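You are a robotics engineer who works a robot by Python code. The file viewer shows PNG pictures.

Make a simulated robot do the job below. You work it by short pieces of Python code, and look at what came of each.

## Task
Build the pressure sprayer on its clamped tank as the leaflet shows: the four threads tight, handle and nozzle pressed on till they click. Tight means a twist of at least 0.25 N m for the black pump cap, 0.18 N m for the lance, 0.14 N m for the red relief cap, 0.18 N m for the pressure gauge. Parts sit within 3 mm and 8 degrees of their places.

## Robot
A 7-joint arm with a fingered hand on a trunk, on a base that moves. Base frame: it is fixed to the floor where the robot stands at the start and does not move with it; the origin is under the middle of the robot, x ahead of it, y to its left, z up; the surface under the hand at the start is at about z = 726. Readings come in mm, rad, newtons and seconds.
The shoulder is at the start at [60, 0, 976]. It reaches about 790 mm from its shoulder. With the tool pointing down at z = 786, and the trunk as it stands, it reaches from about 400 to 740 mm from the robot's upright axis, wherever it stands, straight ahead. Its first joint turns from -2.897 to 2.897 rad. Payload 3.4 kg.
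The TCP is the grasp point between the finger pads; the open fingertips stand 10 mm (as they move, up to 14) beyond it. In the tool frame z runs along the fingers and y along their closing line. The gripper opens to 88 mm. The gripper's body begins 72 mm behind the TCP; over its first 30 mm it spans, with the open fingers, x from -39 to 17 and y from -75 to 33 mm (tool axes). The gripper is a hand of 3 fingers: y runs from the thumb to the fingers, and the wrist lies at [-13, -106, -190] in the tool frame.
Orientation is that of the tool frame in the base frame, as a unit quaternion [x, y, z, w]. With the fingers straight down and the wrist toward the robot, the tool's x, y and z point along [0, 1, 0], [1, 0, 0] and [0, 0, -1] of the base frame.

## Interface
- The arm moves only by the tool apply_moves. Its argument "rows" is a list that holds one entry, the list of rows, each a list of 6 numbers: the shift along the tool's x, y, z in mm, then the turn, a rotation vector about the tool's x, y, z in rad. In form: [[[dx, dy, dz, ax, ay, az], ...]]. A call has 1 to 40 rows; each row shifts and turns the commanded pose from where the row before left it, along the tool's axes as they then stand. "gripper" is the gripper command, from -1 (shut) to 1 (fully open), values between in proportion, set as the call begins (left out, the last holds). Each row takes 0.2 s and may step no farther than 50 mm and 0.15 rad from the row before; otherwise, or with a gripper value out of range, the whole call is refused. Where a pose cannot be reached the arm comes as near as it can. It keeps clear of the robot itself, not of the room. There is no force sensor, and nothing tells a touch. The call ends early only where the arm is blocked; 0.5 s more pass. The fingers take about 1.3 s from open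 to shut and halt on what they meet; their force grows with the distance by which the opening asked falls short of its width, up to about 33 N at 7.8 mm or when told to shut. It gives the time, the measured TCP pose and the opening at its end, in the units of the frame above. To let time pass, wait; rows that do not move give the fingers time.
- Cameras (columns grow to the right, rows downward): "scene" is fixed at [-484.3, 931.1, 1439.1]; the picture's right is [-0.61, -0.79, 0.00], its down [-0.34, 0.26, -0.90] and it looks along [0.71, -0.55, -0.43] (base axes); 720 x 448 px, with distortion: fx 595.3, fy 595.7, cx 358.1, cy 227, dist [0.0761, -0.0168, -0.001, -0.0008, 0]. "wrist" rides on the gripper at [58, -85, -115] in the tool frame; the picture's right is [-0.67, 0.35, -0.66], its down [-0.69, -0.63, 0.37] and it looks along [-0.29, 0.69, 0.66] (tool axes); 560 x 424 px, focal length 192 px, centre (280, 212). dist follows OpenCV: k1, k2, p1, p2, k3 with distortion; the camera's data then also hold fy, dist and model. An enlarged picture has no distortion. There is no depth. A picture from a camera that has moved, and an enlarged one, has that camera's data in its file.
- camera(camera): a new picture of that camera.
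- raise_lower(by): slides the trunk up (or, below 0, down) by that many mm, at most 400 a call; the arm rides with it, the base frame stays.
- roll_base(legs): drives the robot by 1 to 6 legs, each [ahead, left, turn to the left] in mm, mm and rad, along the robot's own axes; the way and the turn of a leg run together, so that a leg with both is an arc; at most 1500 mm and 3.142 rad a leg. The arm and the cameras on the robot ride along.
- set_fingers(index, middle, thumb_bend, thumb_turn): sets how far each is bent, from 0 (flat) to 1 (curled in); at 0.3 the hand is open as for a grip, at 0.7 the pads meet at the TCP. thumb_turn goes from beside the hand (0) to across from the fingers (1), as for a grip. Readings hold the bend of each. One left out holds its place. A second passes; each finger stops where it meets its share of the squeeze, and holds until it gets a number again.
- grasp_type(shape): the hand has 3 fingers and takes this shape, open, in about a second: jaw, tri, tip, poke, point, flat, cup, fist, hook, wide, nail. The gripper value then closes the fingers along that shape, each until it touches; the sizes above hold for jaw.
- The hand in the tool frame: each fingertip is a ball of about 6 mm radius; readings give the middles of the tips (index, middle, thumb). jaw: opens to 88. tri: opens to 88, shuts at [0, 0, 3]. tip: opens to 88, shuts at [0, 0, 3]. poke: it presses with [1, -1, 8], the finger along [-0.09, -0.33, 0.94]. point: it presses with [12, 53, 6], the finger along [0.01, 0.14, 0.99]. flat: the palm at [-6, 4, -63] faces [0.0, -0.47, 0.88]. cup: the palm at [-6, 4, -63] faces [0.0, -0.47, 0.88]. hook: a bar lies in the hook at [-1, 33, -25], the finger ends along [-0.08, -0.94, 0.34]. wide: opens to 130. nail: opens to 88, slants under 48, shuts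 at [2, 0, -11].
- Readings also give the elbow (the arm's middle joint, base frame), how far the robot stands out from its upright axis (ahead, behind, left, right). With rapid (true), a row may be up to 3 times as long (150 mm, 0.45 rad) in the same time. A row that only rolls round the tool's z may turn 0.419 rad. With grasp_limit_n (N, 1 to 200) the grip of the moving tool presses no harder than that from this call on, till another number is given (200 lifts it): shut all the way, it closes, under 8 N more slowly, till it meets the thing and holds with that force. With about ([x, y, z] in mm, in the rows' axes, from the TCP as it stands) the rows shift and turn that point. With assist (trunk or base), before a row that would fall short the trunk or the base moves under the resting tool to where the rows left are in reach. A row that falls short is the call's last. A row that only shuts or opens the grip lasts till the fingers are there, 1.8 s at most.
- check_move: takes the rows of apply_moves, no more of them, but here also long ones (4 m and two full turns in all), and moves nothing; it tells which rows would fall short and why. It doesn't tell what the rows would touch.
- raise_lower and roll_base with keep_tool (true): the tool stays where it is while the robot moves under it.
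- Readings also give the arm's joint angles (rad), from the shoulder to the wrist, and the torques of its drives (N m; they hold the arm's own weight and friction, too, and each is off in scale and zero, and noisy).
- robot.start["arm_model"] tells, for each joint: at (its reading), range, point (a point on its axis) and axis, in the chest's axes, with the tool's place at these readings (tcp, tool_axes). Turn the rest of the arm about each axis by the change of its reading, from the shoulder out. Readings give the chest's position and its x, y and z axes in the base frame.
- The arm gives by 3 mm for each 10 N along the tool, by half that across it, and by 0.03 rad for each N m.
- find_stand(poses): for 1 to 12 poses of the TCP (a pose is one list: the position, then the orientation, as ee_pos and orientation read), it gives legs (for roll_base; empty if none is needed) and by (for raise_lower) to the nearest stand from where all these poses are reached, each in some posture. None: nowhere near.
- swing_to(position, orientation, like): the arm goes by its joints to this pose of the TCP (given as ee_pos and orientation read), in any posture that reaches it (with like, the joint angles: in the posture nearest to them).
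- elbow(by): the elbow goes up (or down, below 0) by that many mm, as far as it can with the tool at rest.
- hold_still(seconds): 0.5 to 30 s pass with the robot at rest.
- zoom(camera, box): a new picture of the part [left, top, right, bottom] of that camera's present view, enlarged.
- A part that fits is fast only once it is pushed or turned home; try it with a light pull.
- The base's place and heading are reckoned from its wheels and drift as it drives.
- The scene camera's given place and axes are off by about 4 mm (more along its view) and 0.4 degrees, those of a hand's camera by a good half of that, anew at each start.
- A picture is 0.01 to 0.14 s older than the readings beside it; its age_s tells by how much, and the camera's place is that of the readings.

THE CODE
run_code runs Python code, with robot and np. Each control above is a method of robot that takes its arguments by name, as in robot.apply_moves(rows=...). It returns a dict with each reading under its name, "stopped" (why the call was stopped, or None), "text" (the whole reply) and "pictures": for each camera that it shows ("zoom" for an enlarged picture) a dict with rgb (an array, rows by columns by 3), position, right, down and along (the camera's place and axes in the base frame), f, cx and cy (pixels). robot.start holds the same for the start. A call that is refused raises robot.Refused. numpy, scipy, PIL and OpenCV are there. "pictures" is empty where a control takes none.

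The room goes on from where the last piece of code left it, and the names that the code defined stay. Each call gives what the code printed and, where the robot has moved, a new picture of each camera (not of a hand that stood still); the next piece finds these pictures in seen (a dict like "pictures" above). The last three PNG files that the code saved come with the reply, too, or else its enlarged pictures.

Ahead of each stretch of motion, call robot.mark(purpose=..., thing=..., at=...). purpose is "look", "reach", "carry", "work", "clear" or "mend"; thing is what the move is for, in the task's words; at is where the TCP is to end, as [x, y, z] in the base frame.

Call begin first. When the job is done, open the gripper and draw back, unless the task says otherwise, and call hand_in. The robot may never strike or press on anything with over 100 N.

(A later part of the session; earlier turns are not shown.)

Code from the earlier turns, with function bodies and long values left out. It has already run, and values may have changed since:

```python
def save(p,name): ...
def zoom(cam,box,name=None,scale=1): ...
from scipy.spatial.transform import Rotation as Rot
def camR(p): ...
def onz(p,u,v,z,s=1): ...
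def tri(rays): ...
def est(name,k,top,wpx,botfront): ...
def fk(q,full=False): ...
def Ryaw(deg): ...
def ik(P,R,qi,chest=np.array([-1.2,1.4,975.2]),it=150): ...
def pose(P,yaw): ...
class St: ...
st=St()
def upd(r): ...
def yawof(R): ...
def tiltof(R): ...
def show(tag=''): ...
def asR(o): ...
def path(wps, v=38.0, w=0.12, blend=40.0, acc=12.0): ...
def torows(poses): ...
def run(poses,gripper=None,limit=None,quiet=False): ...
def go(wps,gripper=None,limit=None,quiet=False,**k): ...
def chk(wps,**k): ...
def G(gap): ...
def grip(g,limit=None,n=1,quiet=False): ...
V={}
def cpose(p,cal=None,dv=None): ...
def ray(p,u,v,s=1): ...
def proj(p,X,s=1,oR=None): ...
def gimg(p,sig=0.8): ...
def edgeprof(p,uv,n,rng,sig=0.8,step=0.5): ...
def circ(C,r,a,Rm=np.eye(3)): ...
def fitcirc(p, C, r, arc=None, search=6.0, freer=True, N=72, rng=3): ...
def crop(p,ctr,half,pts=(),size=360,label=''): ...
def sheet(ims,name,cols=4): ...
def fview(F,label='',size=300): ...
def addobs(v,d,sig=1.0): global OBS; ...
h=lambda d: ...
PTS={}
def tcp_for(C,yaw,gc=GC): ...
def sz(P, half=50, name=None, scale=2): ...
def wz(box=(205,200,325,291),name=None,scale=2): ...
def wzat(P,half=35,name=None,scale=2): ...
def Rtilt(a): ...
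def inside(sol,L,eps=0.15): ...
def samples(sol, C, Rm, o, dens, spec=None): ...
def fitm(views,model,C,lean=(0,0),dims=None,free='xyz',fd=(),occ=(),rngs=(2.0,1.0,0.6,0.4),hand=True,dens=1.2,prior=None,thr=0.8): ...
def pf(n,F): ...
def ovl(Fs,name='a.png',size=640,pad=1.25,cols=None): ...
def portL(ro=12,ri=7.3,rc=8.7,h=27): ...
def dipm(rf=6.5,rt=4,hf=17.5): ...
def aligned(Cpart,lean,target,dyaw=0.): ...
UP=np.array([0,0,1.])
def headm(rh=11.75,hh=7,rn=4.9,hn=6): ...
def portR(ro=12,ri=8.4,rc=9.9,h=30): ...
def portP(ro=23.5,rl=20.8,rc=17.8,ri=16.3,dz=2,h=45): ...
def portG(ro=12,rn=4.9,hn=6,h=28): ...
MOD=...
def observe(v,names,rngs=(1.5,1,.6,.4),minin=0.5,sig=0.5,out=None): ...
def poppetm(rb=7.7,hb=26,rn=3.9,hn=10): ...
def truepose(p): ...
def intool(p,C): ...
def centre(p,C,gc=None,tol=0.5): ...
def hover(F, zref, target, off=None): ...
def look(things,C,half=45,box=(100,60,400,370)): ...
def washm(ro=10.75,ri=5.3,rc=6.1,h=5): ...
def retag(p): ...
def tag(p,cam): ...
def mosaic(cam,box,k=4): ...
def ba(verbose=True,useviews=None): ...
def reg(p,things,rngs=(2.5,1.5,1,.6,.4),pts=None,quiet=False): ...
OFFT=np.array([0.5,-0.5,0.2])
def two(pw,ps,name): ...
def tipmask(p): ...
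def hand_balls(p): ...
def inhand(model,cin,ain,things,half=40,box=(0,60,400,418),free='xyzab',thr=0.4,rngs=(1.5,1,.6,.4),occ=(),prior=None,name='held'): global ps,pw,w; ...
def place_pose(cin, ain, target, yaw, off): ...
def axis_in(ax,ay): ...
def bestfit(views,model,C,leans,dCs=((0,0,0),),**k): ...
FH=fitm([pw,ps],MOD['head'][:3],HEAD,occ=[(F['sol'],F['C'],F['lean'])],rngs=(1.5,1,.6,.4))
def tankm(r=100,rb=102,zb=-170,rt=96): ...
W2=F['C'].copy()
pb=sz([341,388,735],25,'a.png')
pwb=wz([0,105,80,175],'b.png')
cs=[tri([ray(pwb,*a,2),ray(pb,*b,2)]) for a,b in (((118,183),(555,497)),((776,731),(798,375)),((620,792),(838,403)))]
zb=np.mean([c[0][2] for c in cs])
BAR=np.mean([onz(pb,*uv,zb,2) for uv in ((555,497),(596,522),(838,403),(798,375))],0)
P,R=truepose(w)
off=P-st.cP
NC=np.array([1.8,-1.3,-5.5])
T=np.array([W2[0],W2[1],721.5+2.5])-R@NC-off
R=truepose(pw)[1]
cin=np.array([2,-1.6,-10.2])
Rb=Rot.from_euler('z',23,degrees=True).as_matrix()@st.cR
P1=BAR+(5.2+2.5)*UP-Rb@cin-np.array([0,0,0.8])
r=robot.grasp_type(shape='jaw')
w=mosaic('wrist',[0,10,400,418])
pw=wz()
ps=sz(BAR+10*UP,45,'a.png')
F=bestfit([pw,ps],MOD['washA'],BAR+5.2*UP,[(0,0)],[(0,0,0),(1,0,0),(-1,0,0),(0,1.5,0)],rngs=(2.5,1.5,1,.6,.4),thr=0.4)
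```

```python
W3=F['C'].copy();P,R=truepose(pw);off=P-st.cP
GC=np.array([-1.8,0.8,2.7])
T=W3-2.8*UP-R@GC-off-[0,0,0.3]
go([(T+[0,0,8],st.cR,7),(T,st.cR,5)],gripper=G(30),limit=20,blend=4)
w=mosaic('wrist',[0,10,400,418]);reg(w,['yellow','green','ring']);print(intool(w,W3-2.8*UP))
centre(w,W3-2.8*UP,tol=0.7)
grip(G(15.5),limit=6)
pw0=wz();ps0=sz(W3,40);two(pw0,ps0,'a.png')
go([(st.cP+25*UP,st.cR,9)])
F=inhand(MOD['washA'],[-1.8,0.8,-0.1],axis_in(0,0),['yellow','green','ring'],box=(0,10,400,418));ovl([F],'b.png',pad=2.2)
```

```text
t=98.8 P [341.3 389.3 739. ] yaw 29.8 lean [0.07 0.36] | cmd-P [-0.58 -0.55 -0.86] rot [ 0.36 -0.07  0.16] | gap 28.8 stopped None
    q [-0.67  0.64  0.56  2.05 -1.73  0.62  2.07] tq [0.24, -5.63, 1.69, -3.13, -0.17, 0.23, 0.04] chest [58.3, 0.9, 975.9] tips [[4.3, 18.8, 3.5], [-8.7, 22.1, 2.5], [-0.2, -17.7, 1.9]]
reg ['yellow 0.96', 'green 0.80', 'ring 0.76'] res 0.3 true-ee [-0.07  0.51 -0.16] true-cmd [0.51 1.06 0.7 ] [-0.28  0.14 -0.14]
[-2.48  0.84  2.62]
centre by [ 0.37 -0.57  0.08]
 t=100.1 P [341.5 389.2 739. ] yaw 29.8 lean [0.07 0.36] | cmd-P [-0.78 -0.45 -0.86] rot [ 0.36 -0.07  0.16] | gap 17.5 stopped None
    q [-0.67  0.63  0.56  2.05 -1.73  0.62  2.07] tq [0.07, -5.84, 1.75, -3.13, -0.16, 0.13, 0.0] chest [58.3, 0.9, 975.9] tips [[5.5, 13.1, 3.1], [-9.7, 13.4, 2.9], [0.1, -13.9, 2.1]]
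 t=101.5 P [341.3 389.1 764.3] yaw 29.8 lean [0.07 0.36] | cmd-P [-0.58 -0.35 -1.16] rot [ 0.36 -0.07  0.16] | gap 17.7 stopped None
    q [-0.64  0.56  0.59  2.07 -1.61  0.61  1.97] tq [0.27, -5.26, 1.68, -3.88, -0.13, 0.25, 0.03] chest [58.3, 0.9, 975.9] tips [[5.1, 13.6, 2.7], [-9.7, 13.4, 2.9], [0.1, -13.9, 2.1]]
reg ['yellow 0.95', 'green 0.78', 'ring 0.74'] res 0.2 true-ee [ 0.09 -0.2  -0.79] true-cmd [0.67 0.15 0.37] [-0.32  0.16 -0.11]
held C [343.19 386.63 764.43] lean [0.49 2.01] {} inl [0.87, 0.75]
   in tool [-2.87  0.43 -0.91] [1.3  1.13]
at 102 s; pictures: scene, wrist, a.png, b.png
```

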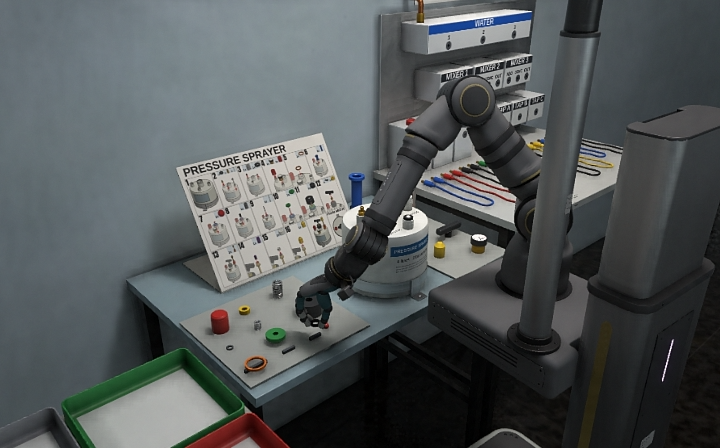

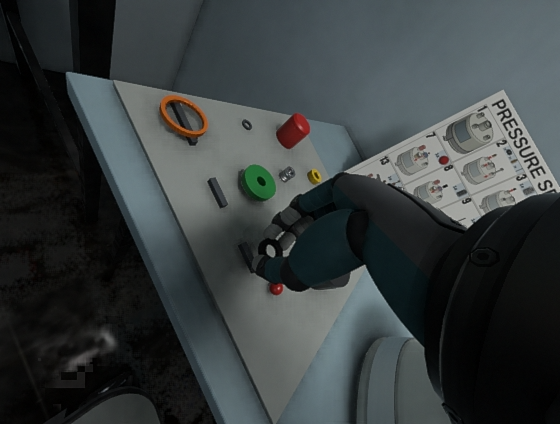

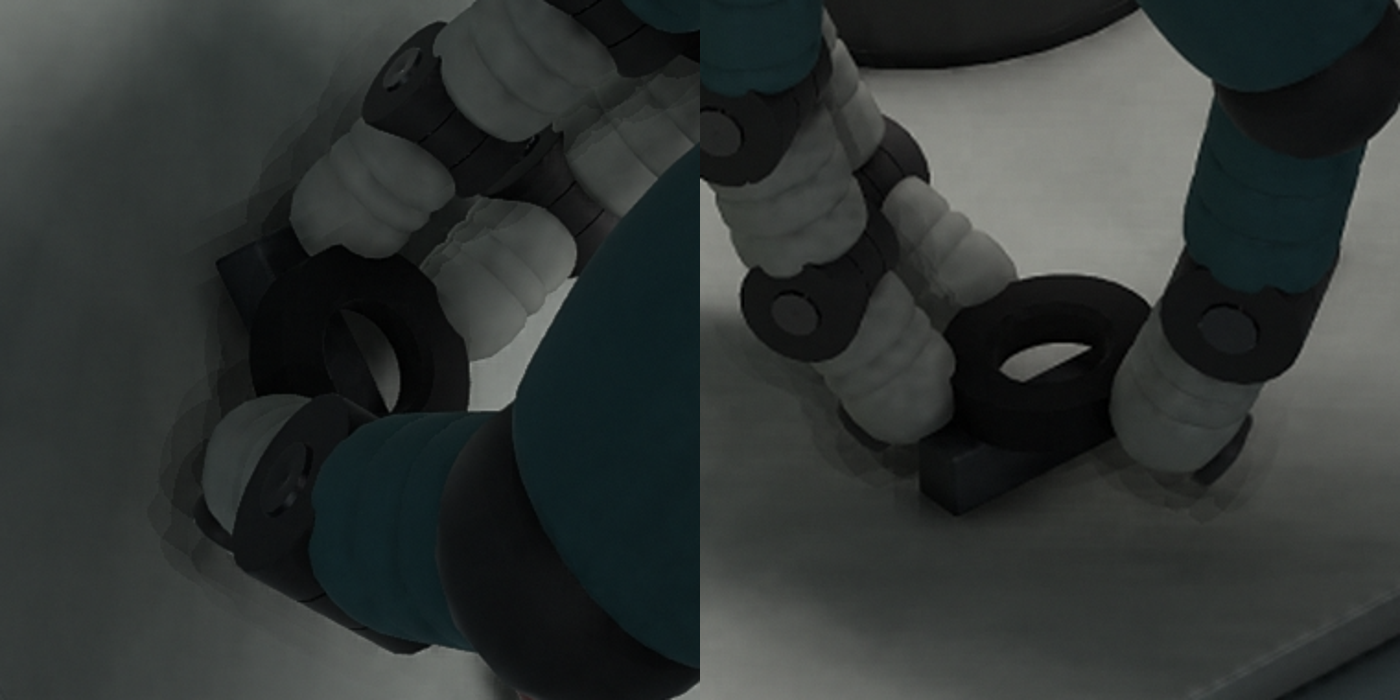

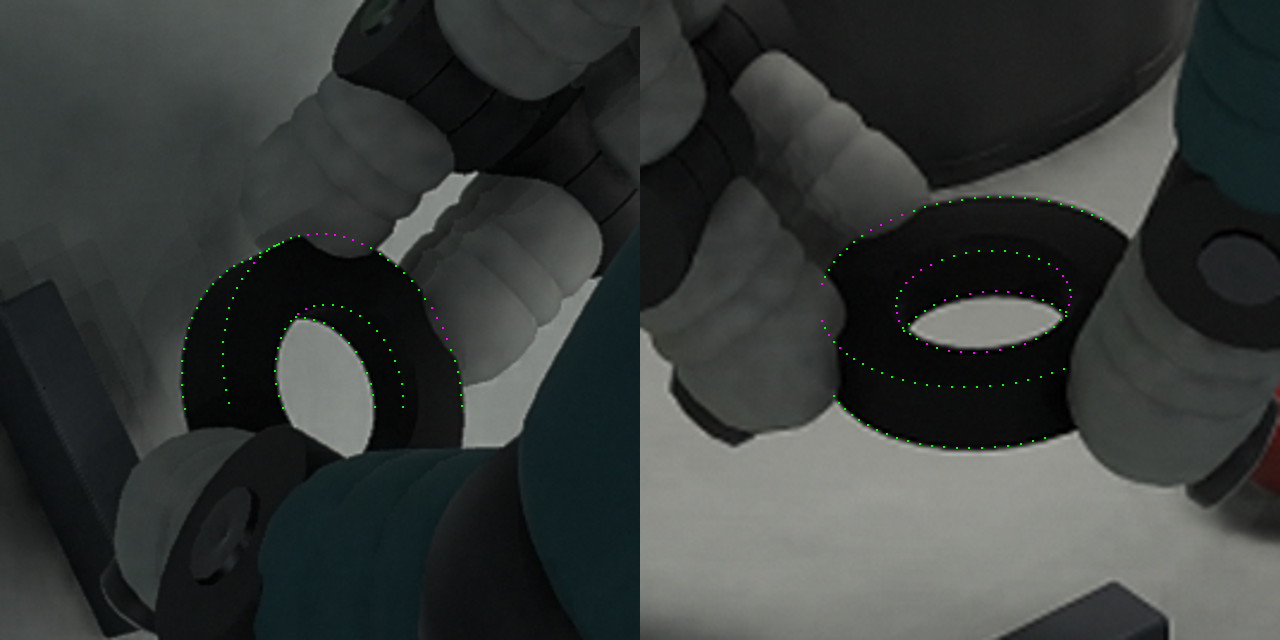

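```python
HEAD=np.r_[FH['C'][:2],PTS['Plance'][2]+7.9];print(HEAD,PTS['Plance'])
cin=F['cin'];ain=F['ain']
P1,R1=place_pose(cin,ain,HEAD+(6.1+5.2+3.5)*UP,55,np.array([0.3,0.2,1.0]))
robot.mark(purpose='carry',thing='black seal for the lance port',at=(P1-9*UP).tolist())
wp=[((348,350,850),42),((372,220,955),55),((405,80,960),58),(P1+[0,0,26],R1),(P1,R1,10)]
chk(wp,blend=[40,50,25,13]);OFF=OFFT
go(wp,blend=[40,50,25,13],acc=9)
F=inhand(MOD['washA'],cin,ain,['Ppump','green','ring','yellow','Prelief'],box=(0,10,400,418))
FH=fitm([pw,ps],MOD['head'][:3],HEAD,occ=[(F['sol'],F['C'],F['lean'])],rngs=(1.5,1,.6,.4));pf('head',FH)
ovl([F,FH],pad=1.5)
```

```text
[450.56  47.22 913.78] [450.41  47.18 905.88]
18 every row is in reach
fingertips at the last pose, as now bent (base frame): [[451.0, 62.0, 925.0], [464.0, 54.0, 925.0], [440.0, 37.0, 926.0]]
 t=106.1 P [447.6  48.6 928. ] yaw 55.1 lean [ 0.57 -1.62] | cmd-P [ 0.06 -0.26 -1.27] rot [ 0.05 -0.15 -0.09] | gap 17.5 stopped None
    q [-0.25 -0.15 -0.41  2.22  0.72  0.9  -1.53] tq [-0.24, -2.89, 0.38, -5.0, 0.35, -0.08, 0.0] chest [58.9, 0.4, 975.6] tips [[4.2, 12.2, 2.3], [-8.8, 15.2, 3.9], [-1.3, -13.8, 1.7]]
reg ['Ppump 0.87', 'green 0.78', 'ring 0.49', 'yellow 0.71', 'Prelief 0.67'] res 0.5 true-ee [0.34 0.18 0.12] true-cmd [0.28 0.44 1.39] [0.04 0.21 0.15]
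held C [451.98  46.44 928.53] lean [ 1.95 -0.35] {} inl [0.78, 0.8]
   in tool [-4.64  0.4  -0.53] [-0.3   1.87]
head C [450.77  47.51 914.12] lean [0. 0.] {} inl [0.65, 0.71]
at 106 s; pictures: scene, wrist, a.png
```

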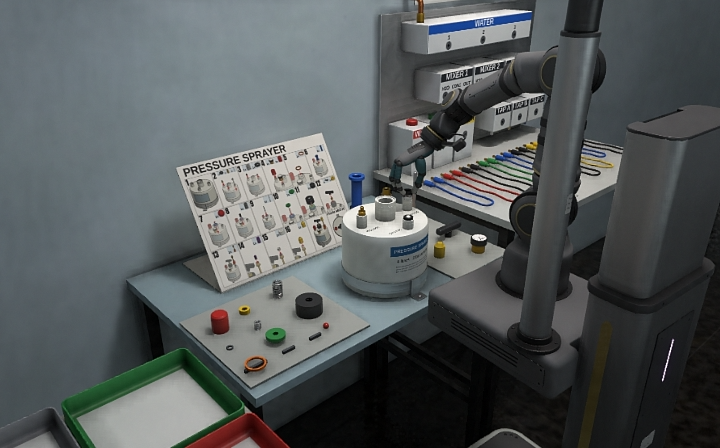

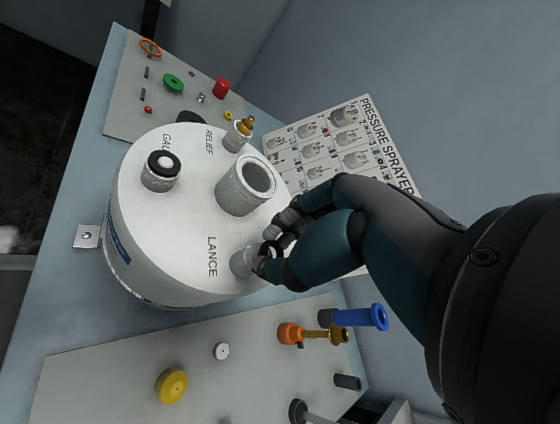

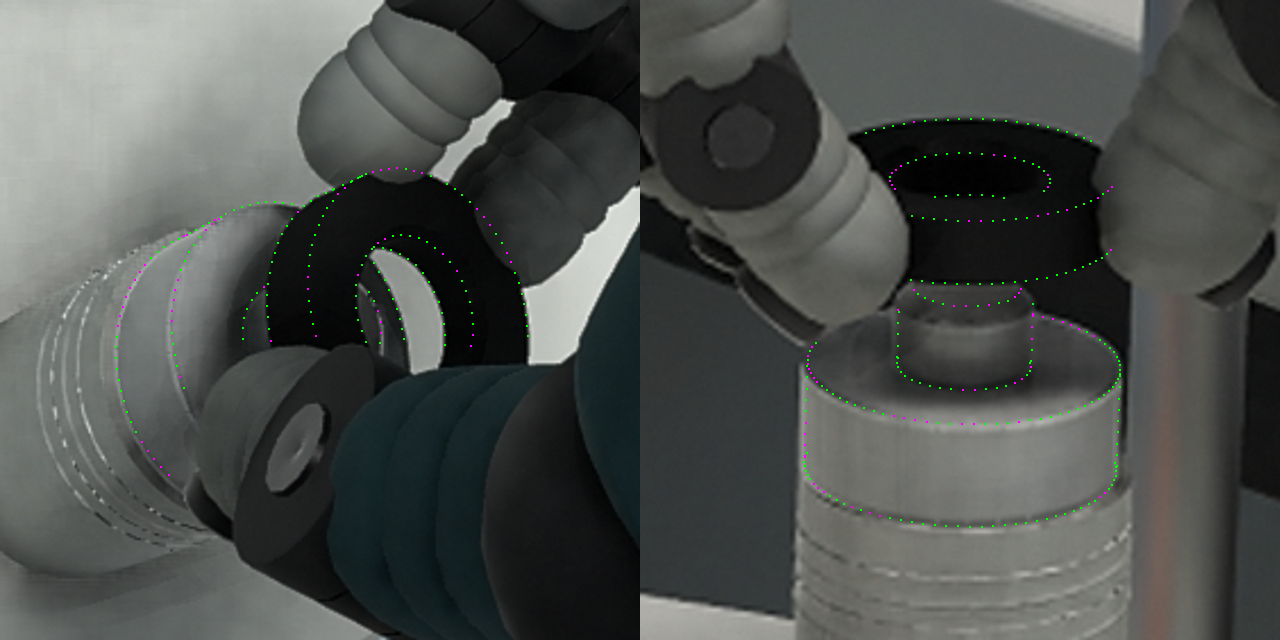

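```python
d=FH['C']-(F['C']-3*F['R'][:,2]);d[2]=0;d[:2]+=0.3*st.cR[:2,0];print(d)
run([(st.cP+d-1.5*UP,st.cR),(st.cP+d-4.5*UP,st.cR),(st.cP+d-7.4*UP,st.cR)])
pw=wz();ps=sz(HEAD,40);two(pw,ps,'a.png')
```

```text
[-1.36  1.22  0.  ]
 t=107.1 P [447.9  49.3 919.9] yaw 55.2 lean [ 0.54 -1.73] | cmd-P [-1.59  0.26 -0.57] rot [-0.06 -0.11 -0.2 ] | gap 17.5 stopped None
    q [-0.25 -0.14 -0.41  2.24  0.74  0.88 -1.55] tq [0.29, -2.27, 0.0, -4.86, 0.32, -0.06, -0.01] chest [58.9, 0.4, 975.6] tips [[4.2, 12.2, 2.3], [-8.8, 15.2, 3.9], [0.4, -13.6, 2.9]]
at 107 s; pictures: scene, wrist, a.png
```

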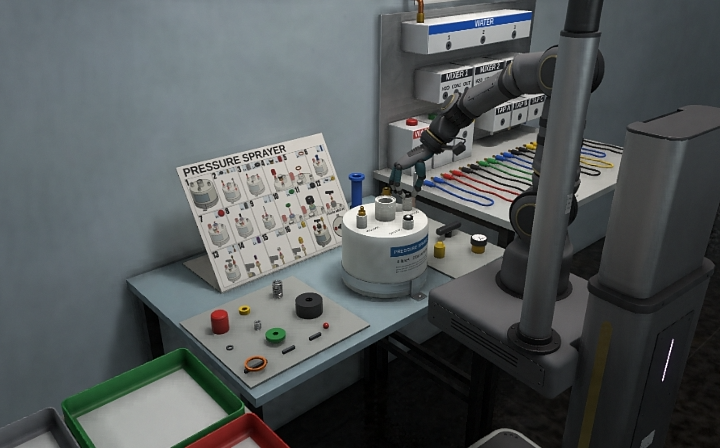

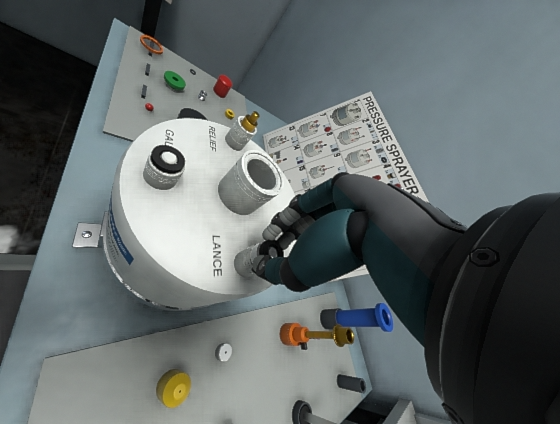

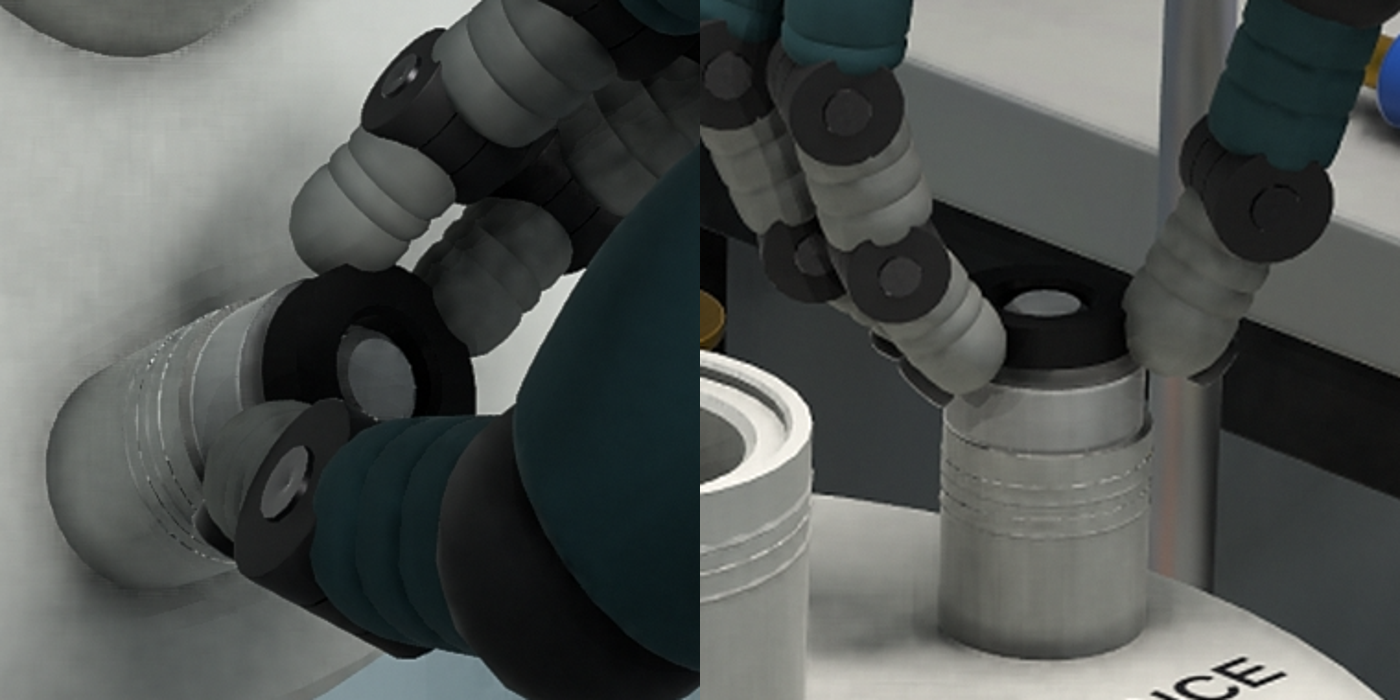

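```python
robot.mark(purpose='clear',thing='black seal for the lance port',at=(st.cP+45*UP).tolist())
grip(G(29),quiet=True)
ps=sz(HEAD,40,'a.png')
def springm(ro=7.75,ri=4.7,h=16): return [(ri,ro,-h,0,'tisb')]
Fs_=fitm([V['w7'],V['w9'],V['sL2']],springm,PTS['springS'],dims=dict(ro=7.75,ri=4.7,h=15.5),fd=('ro','ri','h'),rngs=(1.5,1,.6,.4),hand=False);pf('springS',Fs_);ovl([Fs_],'b.png',400)
SS=Fs_['C'].copy();MOD['springS']=Fs_['sol'];GC=np.array([-0.9,0.8,2.7]);OFFL=np.array([0.2,0.3,0.7]);OFF=OFFL
T=tcp_for(SS-6.5*UP,55,GC)-OFFL
robot.mark(purpose='reach',thing='small spring',at=T.tolist())
go([(st.cP+[0,0,48],55,25),((440,270,965),55),(T+[0,-10,75],55),(T,55,14)],blend=[24,70,40],limit=20)
w=mosaic('wrist',[0,10,400,418]);reg(w,['yellow','green','ring','cap']);print(intool(w,SS-6.5*UP))
pw=wz();pw['dv']=w['dv'];ps=sz(SS,40)
F=fitm([pw,ps],MOD['springS'],SS,rngs=(1.5,1,.6,.4));pf('spring',F);print(intool(pw,F['C']-6.5*UP));ovl([F],'c.png',pad=2.2)
```

```text
springS C [444.48 461.78 742.86] lean [0. 0.] {'ro': 7.63, 'ri': 4.62, 'h': 16.0} inl [0.89, 0.82, 0.7]
 t=113.3 P [443.8 462.2 740.1] yaw 55.1 lean [-0.03 -0.11] | cmd-P [-0.71 -0.86 -1.74] rot [-0.11  0.03 -0.09] | gap 28.5 stopped None
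    q [-0.91  0.83  0.03  1.53  0.05  0.13 -0.09] tq [0.4, -7.71, 0.44, -5.19, 0.01, -0.76, -0.01] chest [58.3, 1.8, 976.0] tips [[6.0, 20.1, 3.0], [-9.6, 20.8, 2.9], [-0.6, -21.3, 2.4]]
reg ['yellow 0.00', 'green 0.78', 'ring 0.77'] res 0.2 true-ee [ 0.06 -0.21  0.14] true-cmd [0.78 0.65 1.89] [ 0.06 -0.    0.18]
[-0.63  0.18  3.89]
spring C [444.3  461.86 743.15] lean [0. 0.] {} inl [0.82, 0.75]
[-0.44  0.13  3.6 ]
at 113 s; pictures: scene, wrist, a.png, b.png, c.png
```

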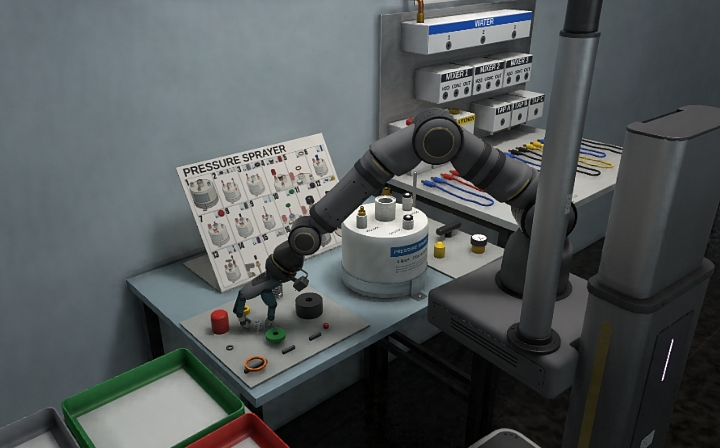

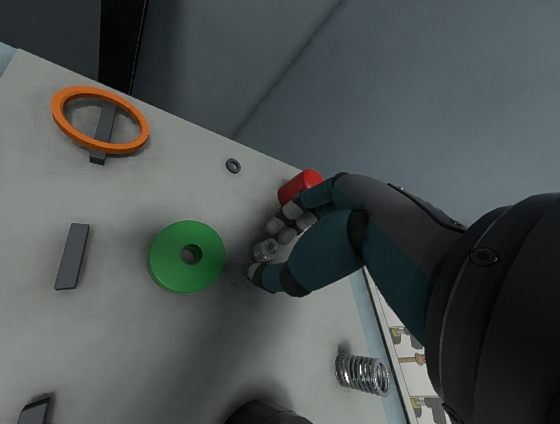

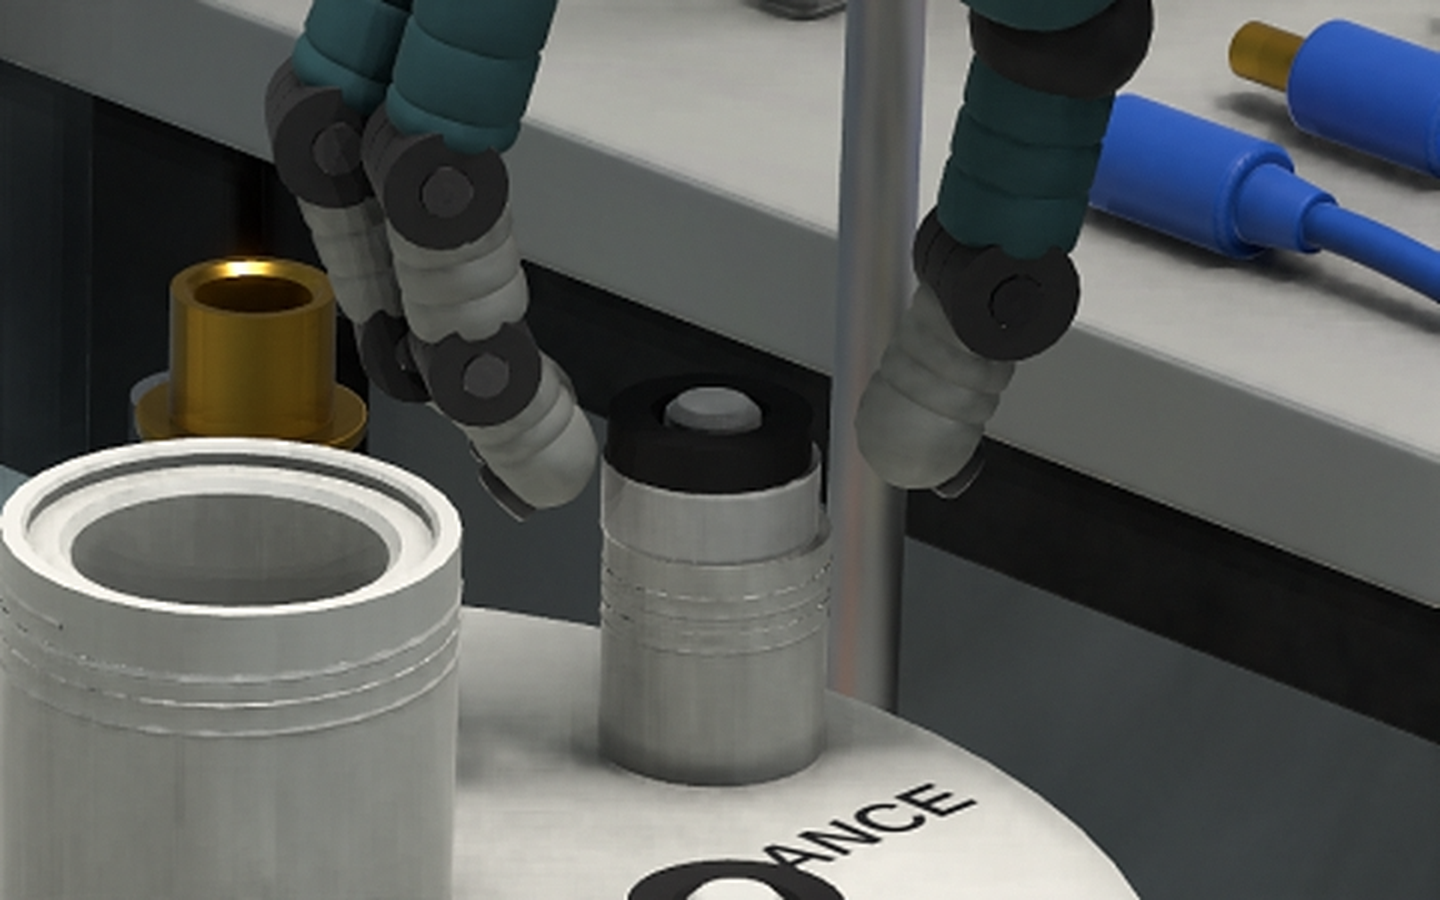

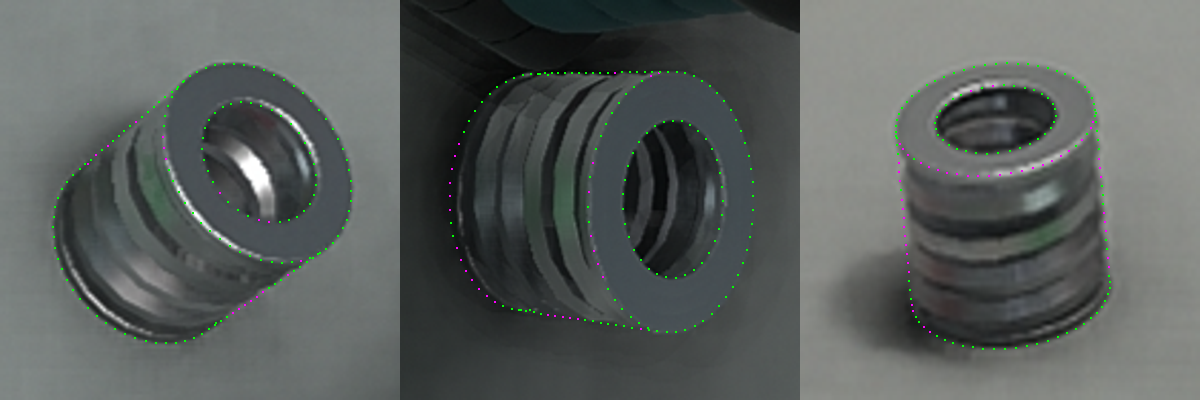

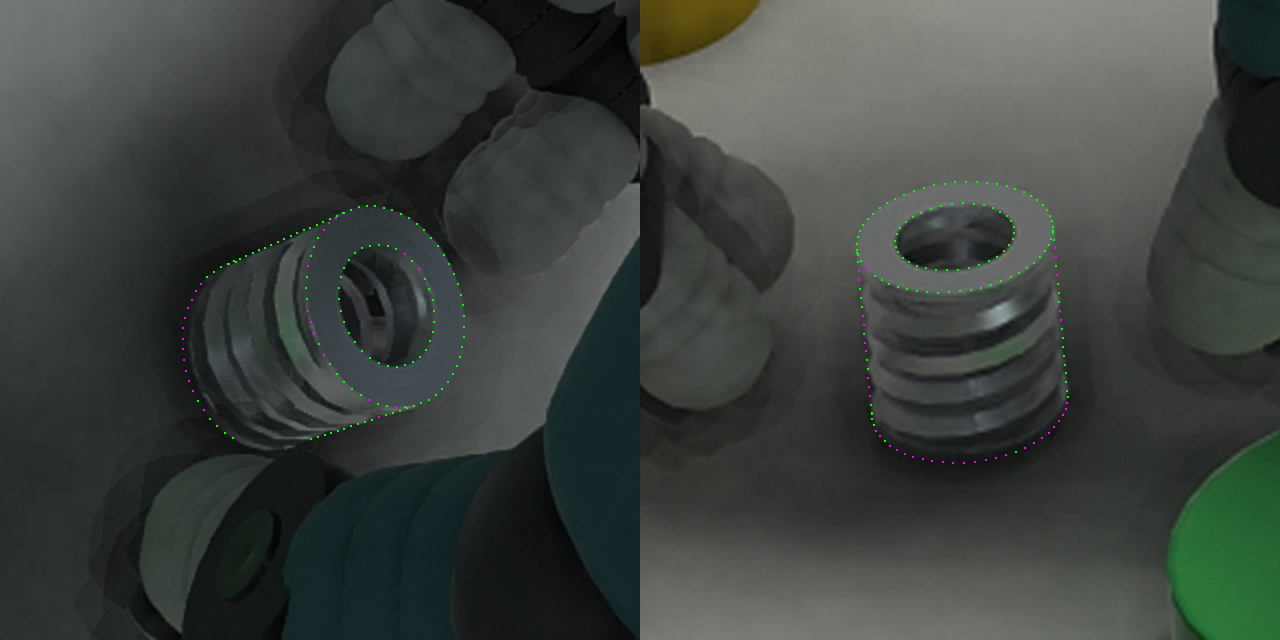

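```python
grip(G(9.5),limit=5)
robot.mark(purpose='carry',thing='small spring',at=[440,191,935])
go([(st.cP+25*UP,st.cR,10)])
MOD['springS']=springm(7.63,4.62,15.6)
F=inhand(MOD['springS'],[-0.8,0.5,-2.9],axis_in(0,0),['green','ring','cap'],box=(0,10,400,418),thr=0.8);ovl([F],pad=2.2)
PR=PTS['Prelief'];pp=sz(PR+15*UP,35)
Fq=fitm([pp],MOD['poppet'],PR+20*UP,free='z',occ=[(MOD['Prelief'],PR)],rngs=(3,2,1,.5),hand=False);pf('poppet',Fq)
```

```text
t=114.7 P [444.  462.1 739.9] yaw 55.1 lean [-0.03 -0.11] | cmd-P [-0.91 -0.76 -1.54] rot [-0.11  0.03 -0.09] | gap 12.7 stopped None
    q [-0.91  0.83  0.03  1.53  0.05  0.13 -0.1 ] tq [0.23, -8.01, 0.01, -4.63, 0.03, -0.62, 0.03] chest [58.3, 1.8, 976.0] tips [[4.5, 10.4, 3.2], [-9.0, 10.3, 3.6], [-0.2, -12.8, 1.4]]
 t=116.2 P [443.2 462.1 764.5] yaw 55.1 lean [-0.03 -0.11] | cmd-P [-0.11 -0.76 -1.14] rot [-0.11  0.03 -0.09] | gap 11.8 stopped None
    q [-0.91  0.77  0.02  1.54  0.05  0.18 -0.09] tq [0.61, -7.93, 0.24, -5.27, 0.03, -0.56, -0.01] chest [58.3, 1.8, 976.0] tips [[4.5, 10.4, 3.2], [-9.0, 10.3, 3.6], [-0.2, -12.8, 1.4]]
reg ['green 0.76', 'ring 0.79'] res 0.1 true-ee [ 0.52  0.21 -0.67] true-cmd [0.63 0.96 0.48] [ 0.09 -0.09  0.13]
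held C [445.3  461.56 766.9 ] lean [0.54 3.88] {} inl [0.71, 0.81]
   in tool [-1.73  0.3  -3.07] [1.75 3.62]
poppet C [441.3  191.03 929.33] lean [0. 0.] {} inl [0.33]
at 116 s; pictures: scene, wrist, a.png
```

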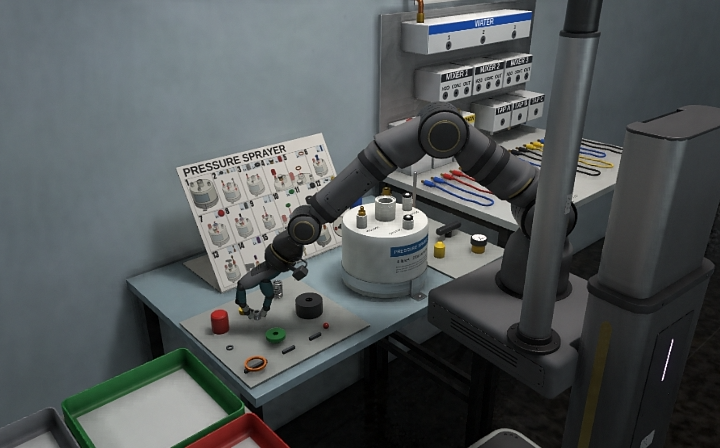

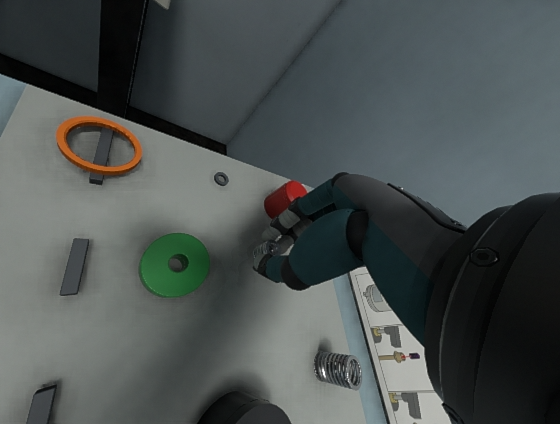

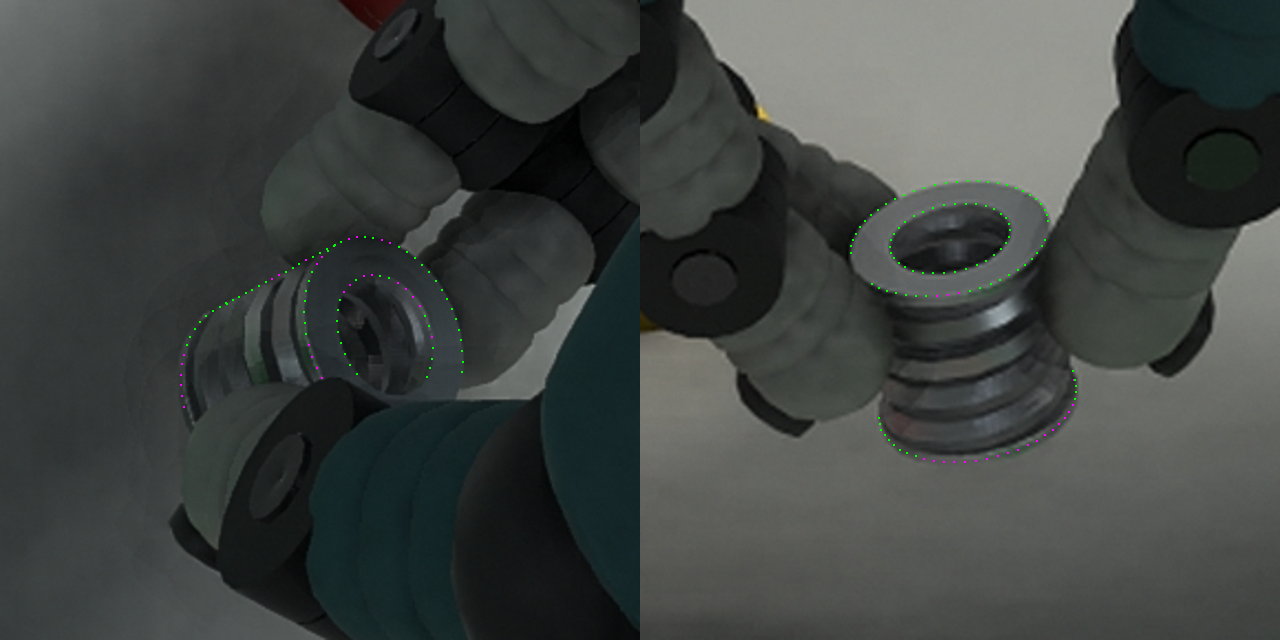

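```python
cin=F['cin']+[-0.7,0,0];ain=axis_in(2,4.2);OFFT=np.array([0.3,0.3,1.2]);OFF=OFFT
P1,R1=place_pose(cin,ain,PR+(20+4+15.6)*UP,55,OFFT)
go([(st.cP+[0,-8,50],55),((440,300,965),R1),(P1+[0,8,26],R1),(P1,R1,10)],blend=[25,60,14],acc=10)
F=inhand(MOD['springS'],cin,ain,['Ppump','green','ring','yellow','cap'],box=(0,10,400,418),thr=0.8)
Fq=fitm([pw,ps],MOD['poppet'],PR+19.5*UP,free='xyz',occ=[(MOD['Prelief'],PR),(F['sol'],F['C'],F['lean'])],rngs=(2,1.5,1,.6,.4));pf('poppet',Fq)
print('bottom',F['C']-15.6*F['R'][:,2]);ovl([F,Fq],pad=1.4)
```

```text
t=119.9 P [440.3 192.3 947.4] yaw 54.9 lean [-0.61 -4.61] | cmd-P [-1.42 -0.18 -1.11] rot [-0.02 -0.16  0.05] | gap 9.9 stopped None
    q [-0.21 -0.17  0.08  2.21  0.79  0.68 -1.18] tq [0.26, -2.21, -0.26, -5.3, 0.31, -0.32, -0.01] chest [58.9, 1.8, 974.7] tips [[4.6, 9.6, 2.6], [-10.0, 9.7, 1.9], [0.1, -13.7, 3.0]]
reg ['Ppump 0.82', 'green 0.67', 'ring 0.63', 'yellow 0.73', 'cap 0.61'] res 0.6 true-ee [0.11 0.23 0.2 ] true-cmd [1.53 0.41 1.31] [0.03 0.21 0.01]
held C [442.01 190.6  950.16] lean [ 0.5  -4.81] {} inl [0.68, 0.74]
   in tool [-2.32 -0.48 -2.69] [-0.98  0.45]
poppet C [441.27 190.5  929.22] lean [0. 0.] {} inl [0.86, 0.68]
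bottom [441.87 191.91 934.61]
at 120 s; pictures: scene, wrist, a.png
```

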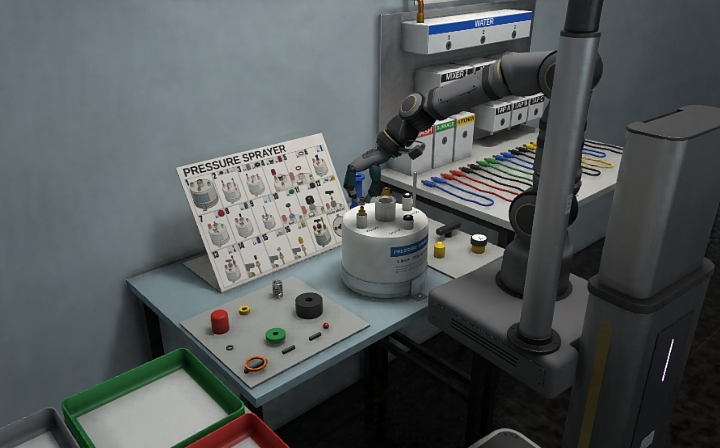

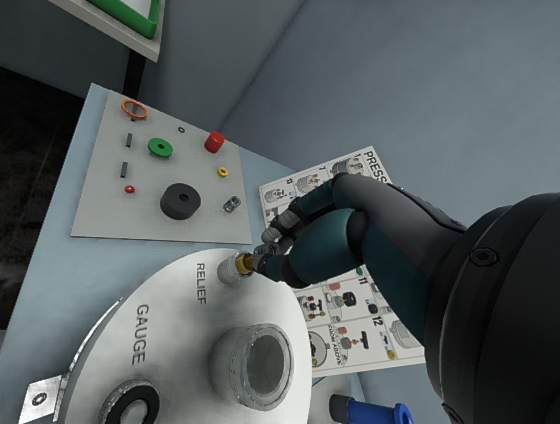

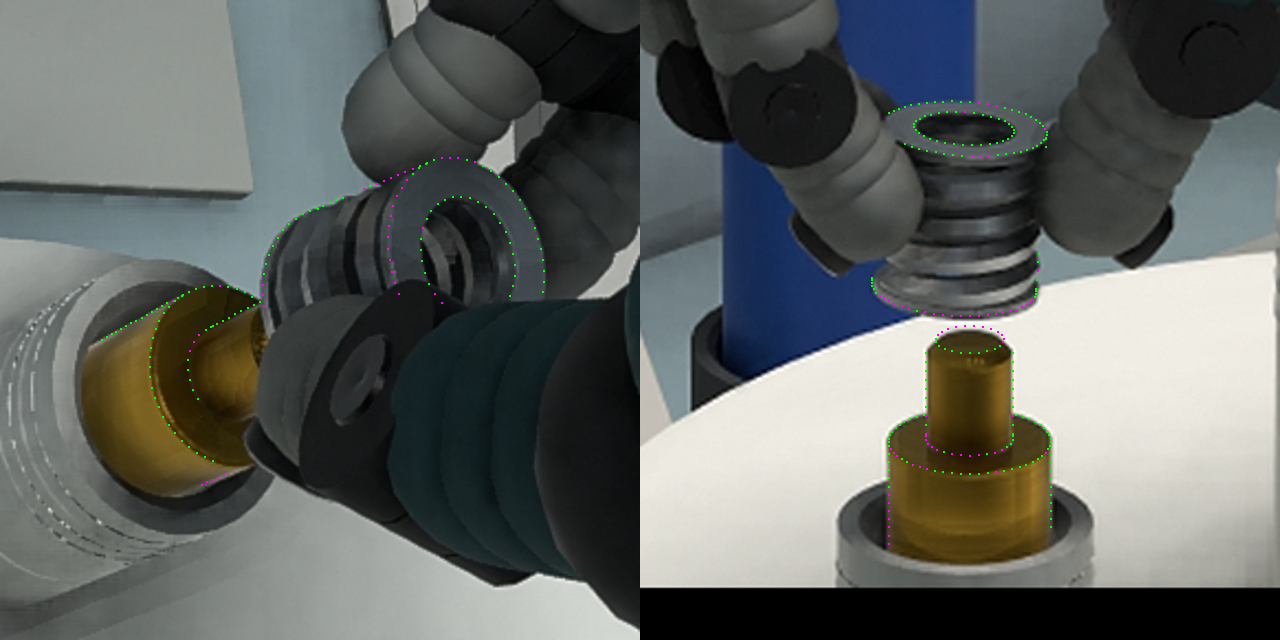

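```python
P1,R1=hover(F,-15.6,Fq['C'])
go([(P1+3*UP,R1,4),(P1-8.8*UP,R1,4)],blend=1)
pw=wz();ps=sz(PR+20*UP,40);two(pw,ps,'a.png')
```

```text
t=122.4 P [439.8 192.5 932.9] yaw 55.1 lean [-1.24  0.27] | cmd-P [-1.62 -0.8  -0.88] rot [ 0.05 -0.03 -0.03] | gap 10.4 stopped None
    q [-0.21 -0.15  0.14  2.21  0.66  0.62 -1.07] tq [-0.08, -2.59, -0.26, -5.3, 0.25, -0.44, -0.01] chest [58.9, 1.8, 974.7] tips [[4.6, 9.6, 2.6], [-10.0, 9.7, 1.9], [0.1, -11.6, 2.5]]
at 122 s; pictures: scene, wrist, a.png
```

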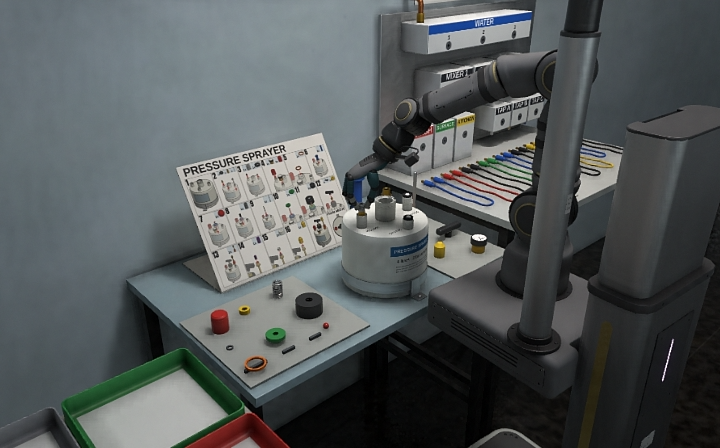

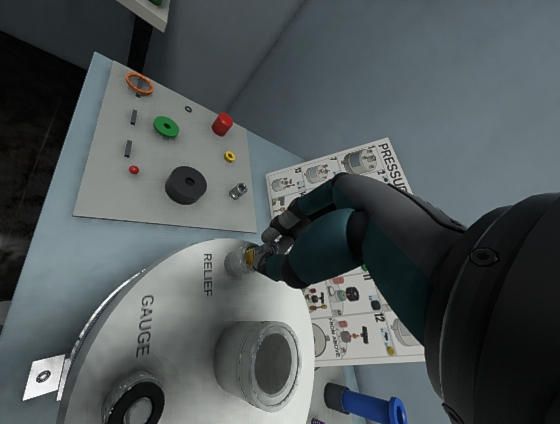

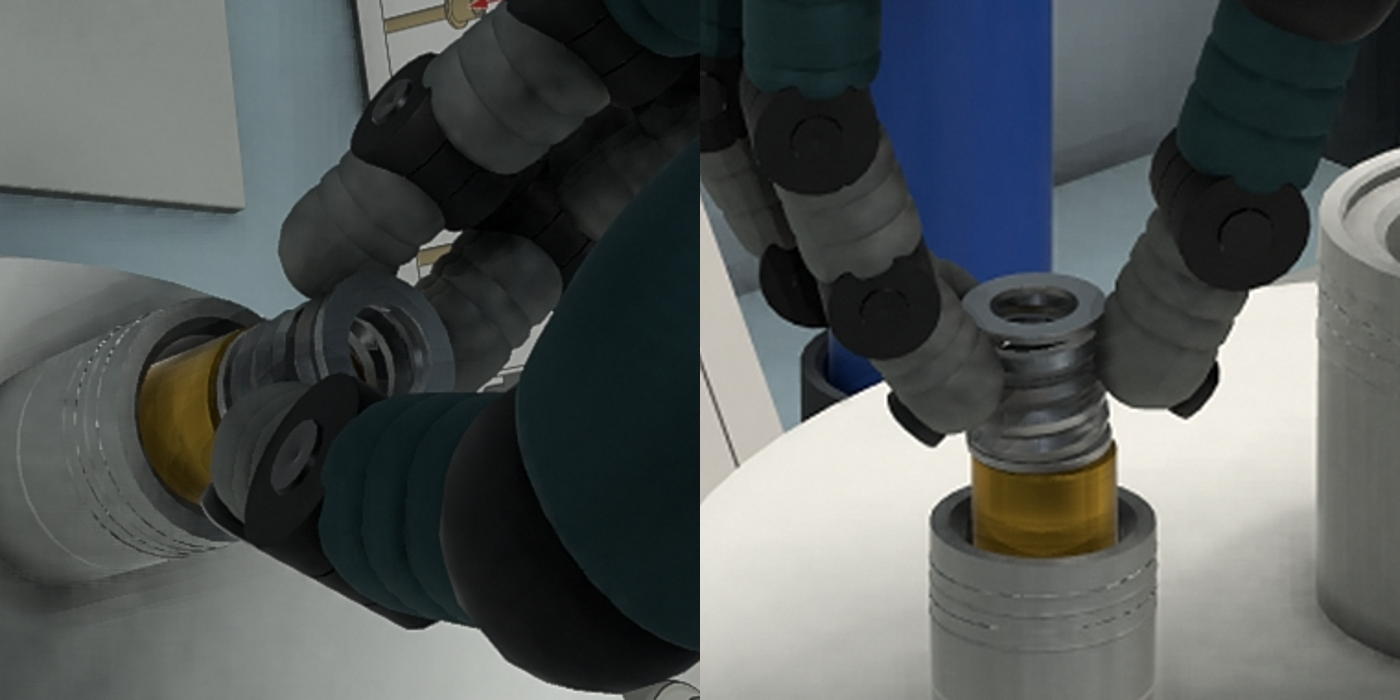

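```python
def redm(ro=17.5,rt=15,dz=3,h=39): return [(0,rt,-dz,0,'t'),(0,ro,-h,-dz,'tsb')]
Fr=fitm([V['w7'],V['w5'],V['sL2']],redm,PTS['red'],dims=dict(ro=17.5,rt=15,dz=3,h=39),fd=('ro','rt','dz','h'),rngs=(2,1.5,1,.6,.4),hand=False);pf('red',Fr);ovl([Fr],'b.png',400)
def orbit(P,R,axis,deg,dz=0.,step=0.2,ease=True):
    n=max(1,int(np.ceil(abs(np.radians(deg))/step)));u=np.arange(1,n+1)/n
    if ease and n>=4:
        wv=np.r_[0.4,0.8,np.ones(n-2),0.7,0.3];u=np.cumsum(wv)/wv.sum()
    out=[]
    for s in u:
        Q=Rot.from_euler('z',deg*s,degrees=True).as_matrix();c=np.r_[axis[:2],0];out.append((c+Q@(P-c)+dz*s*UP,Q@R))
    return out
def chkp(poses):
    r=robot.check_move(rows=[torows(poses)]);print(r['text'].split('fingertips')[0][:600])
for a in (100,120): 
    up=orbit(st.cP,Ryaw(55),PR,a,step=0.4,ease=False);chkp(up+orbit(*up[-1],PR,-a-190,step=0.3,ease=False))
```

```text
red C [487.71 523.26 767.04] lean [0. 0.] {'ro': 17.06, 'rt': 13.99, 'dz': 2.78, 'h': 39.58} inl [0.67, 0.67, 0.53]
every row is in reach

every row is in reach
at 122 s; pictures: scene, wrist, b.png
```

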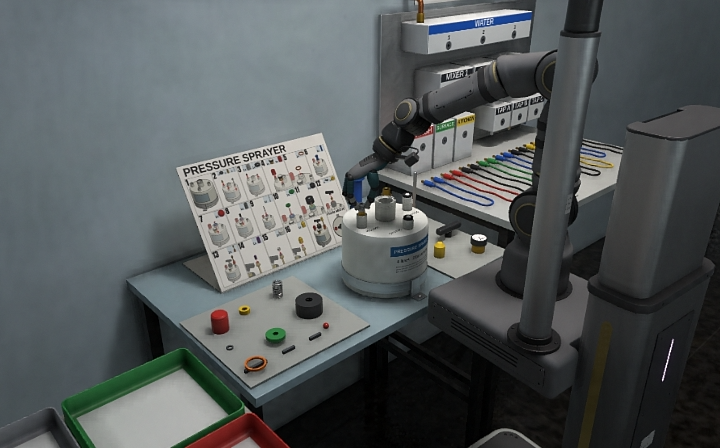

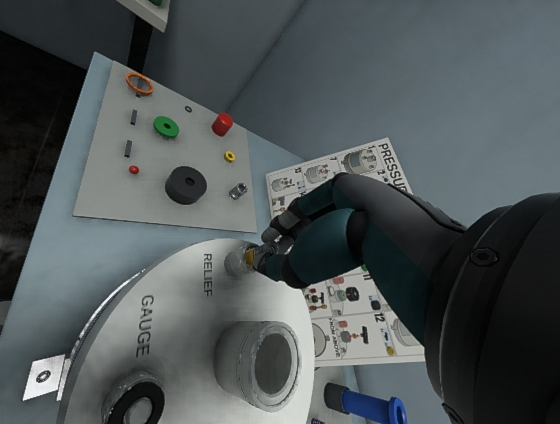

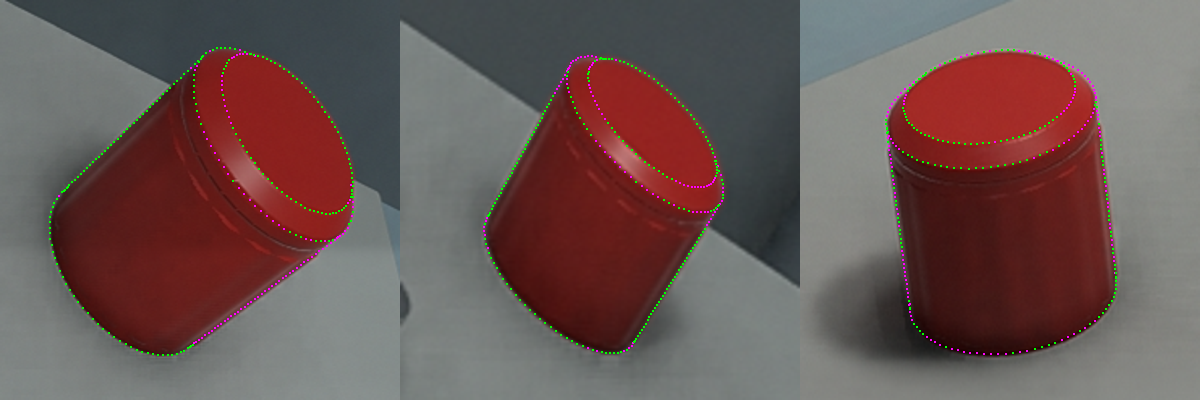

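```python
robot.mark(purpose='clear',thing='small spring',at=(st.cP+40*UP).tolist())
grip(G(26),quiet=True)
ps=sz(PR+20*UP,40,'a.png')
RC=Fr['C'].copy();MOD['red']=redm(17.2,14,2.8,39.6);OFFL=np.array([0.5,0.6,1.2]);OFF=OFFL
GC=np.array([-1.0,0.2,2.7]);T=tcp_for(RC-12*UP,55,GC)-OFFL
robot.mark(purpose='reach',thing='red relief cap',at=T.tolist())
go([(st.cP+[0,0,30],55,20),((455,300,960),55),(T+[-3,-8,62],55),(T,55,14)],blend=[14,70,30],limit=20,gripper=G(52))
w=mosaic('wrist',[0,10,400,418]);reg(w,['yellow','green','ring','cap'])
pw=wz((190,180,340,294));pw['dv']=w['dv'];ps=sz(RC,45)
F=fitm([pw,ps],MOD['red'],RC,rngs=(1.5,1,.6,.4));pf('red',F);print(intool(pw,F['C']-12*UP));ovl([F],'c.png',pad=1.8)
```

```text
t=128.1 P [486.9 522.8 756.5] yaw 55.0 lean [0.03 0.11] | cmd-P [-0.62  0.27  0.04] rot [ 0.11 -0.03  0.02] | gap 52.6 stopped None
    q [-0.87  1.08  0.11  1.   -0.15  0.42  0.05] tq [0.54, -9.65, 0.73, -5.37, 0.04, -0.74, 0.01] chest [60.7, 1.7, 975.4] tips [[4.6, 32.2, 4.0], [-10.2, 30.8, 3.0], [-0.9, -32.6, 2.6]]
reg ['yellow 0.99'] res 0.1 true-ee [0.16 1.43 0.43] true-cmd [0.78 1.17 0.39] [-0.11  0.06  0.02]
red C [487.57 523.35 766.94] lean [0. 0.] {} inl [0.6, 0.64]
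[-0.92 -0.43  2.  ]
at 128 s; pictures: scene, wrist, a.png, c.png
```

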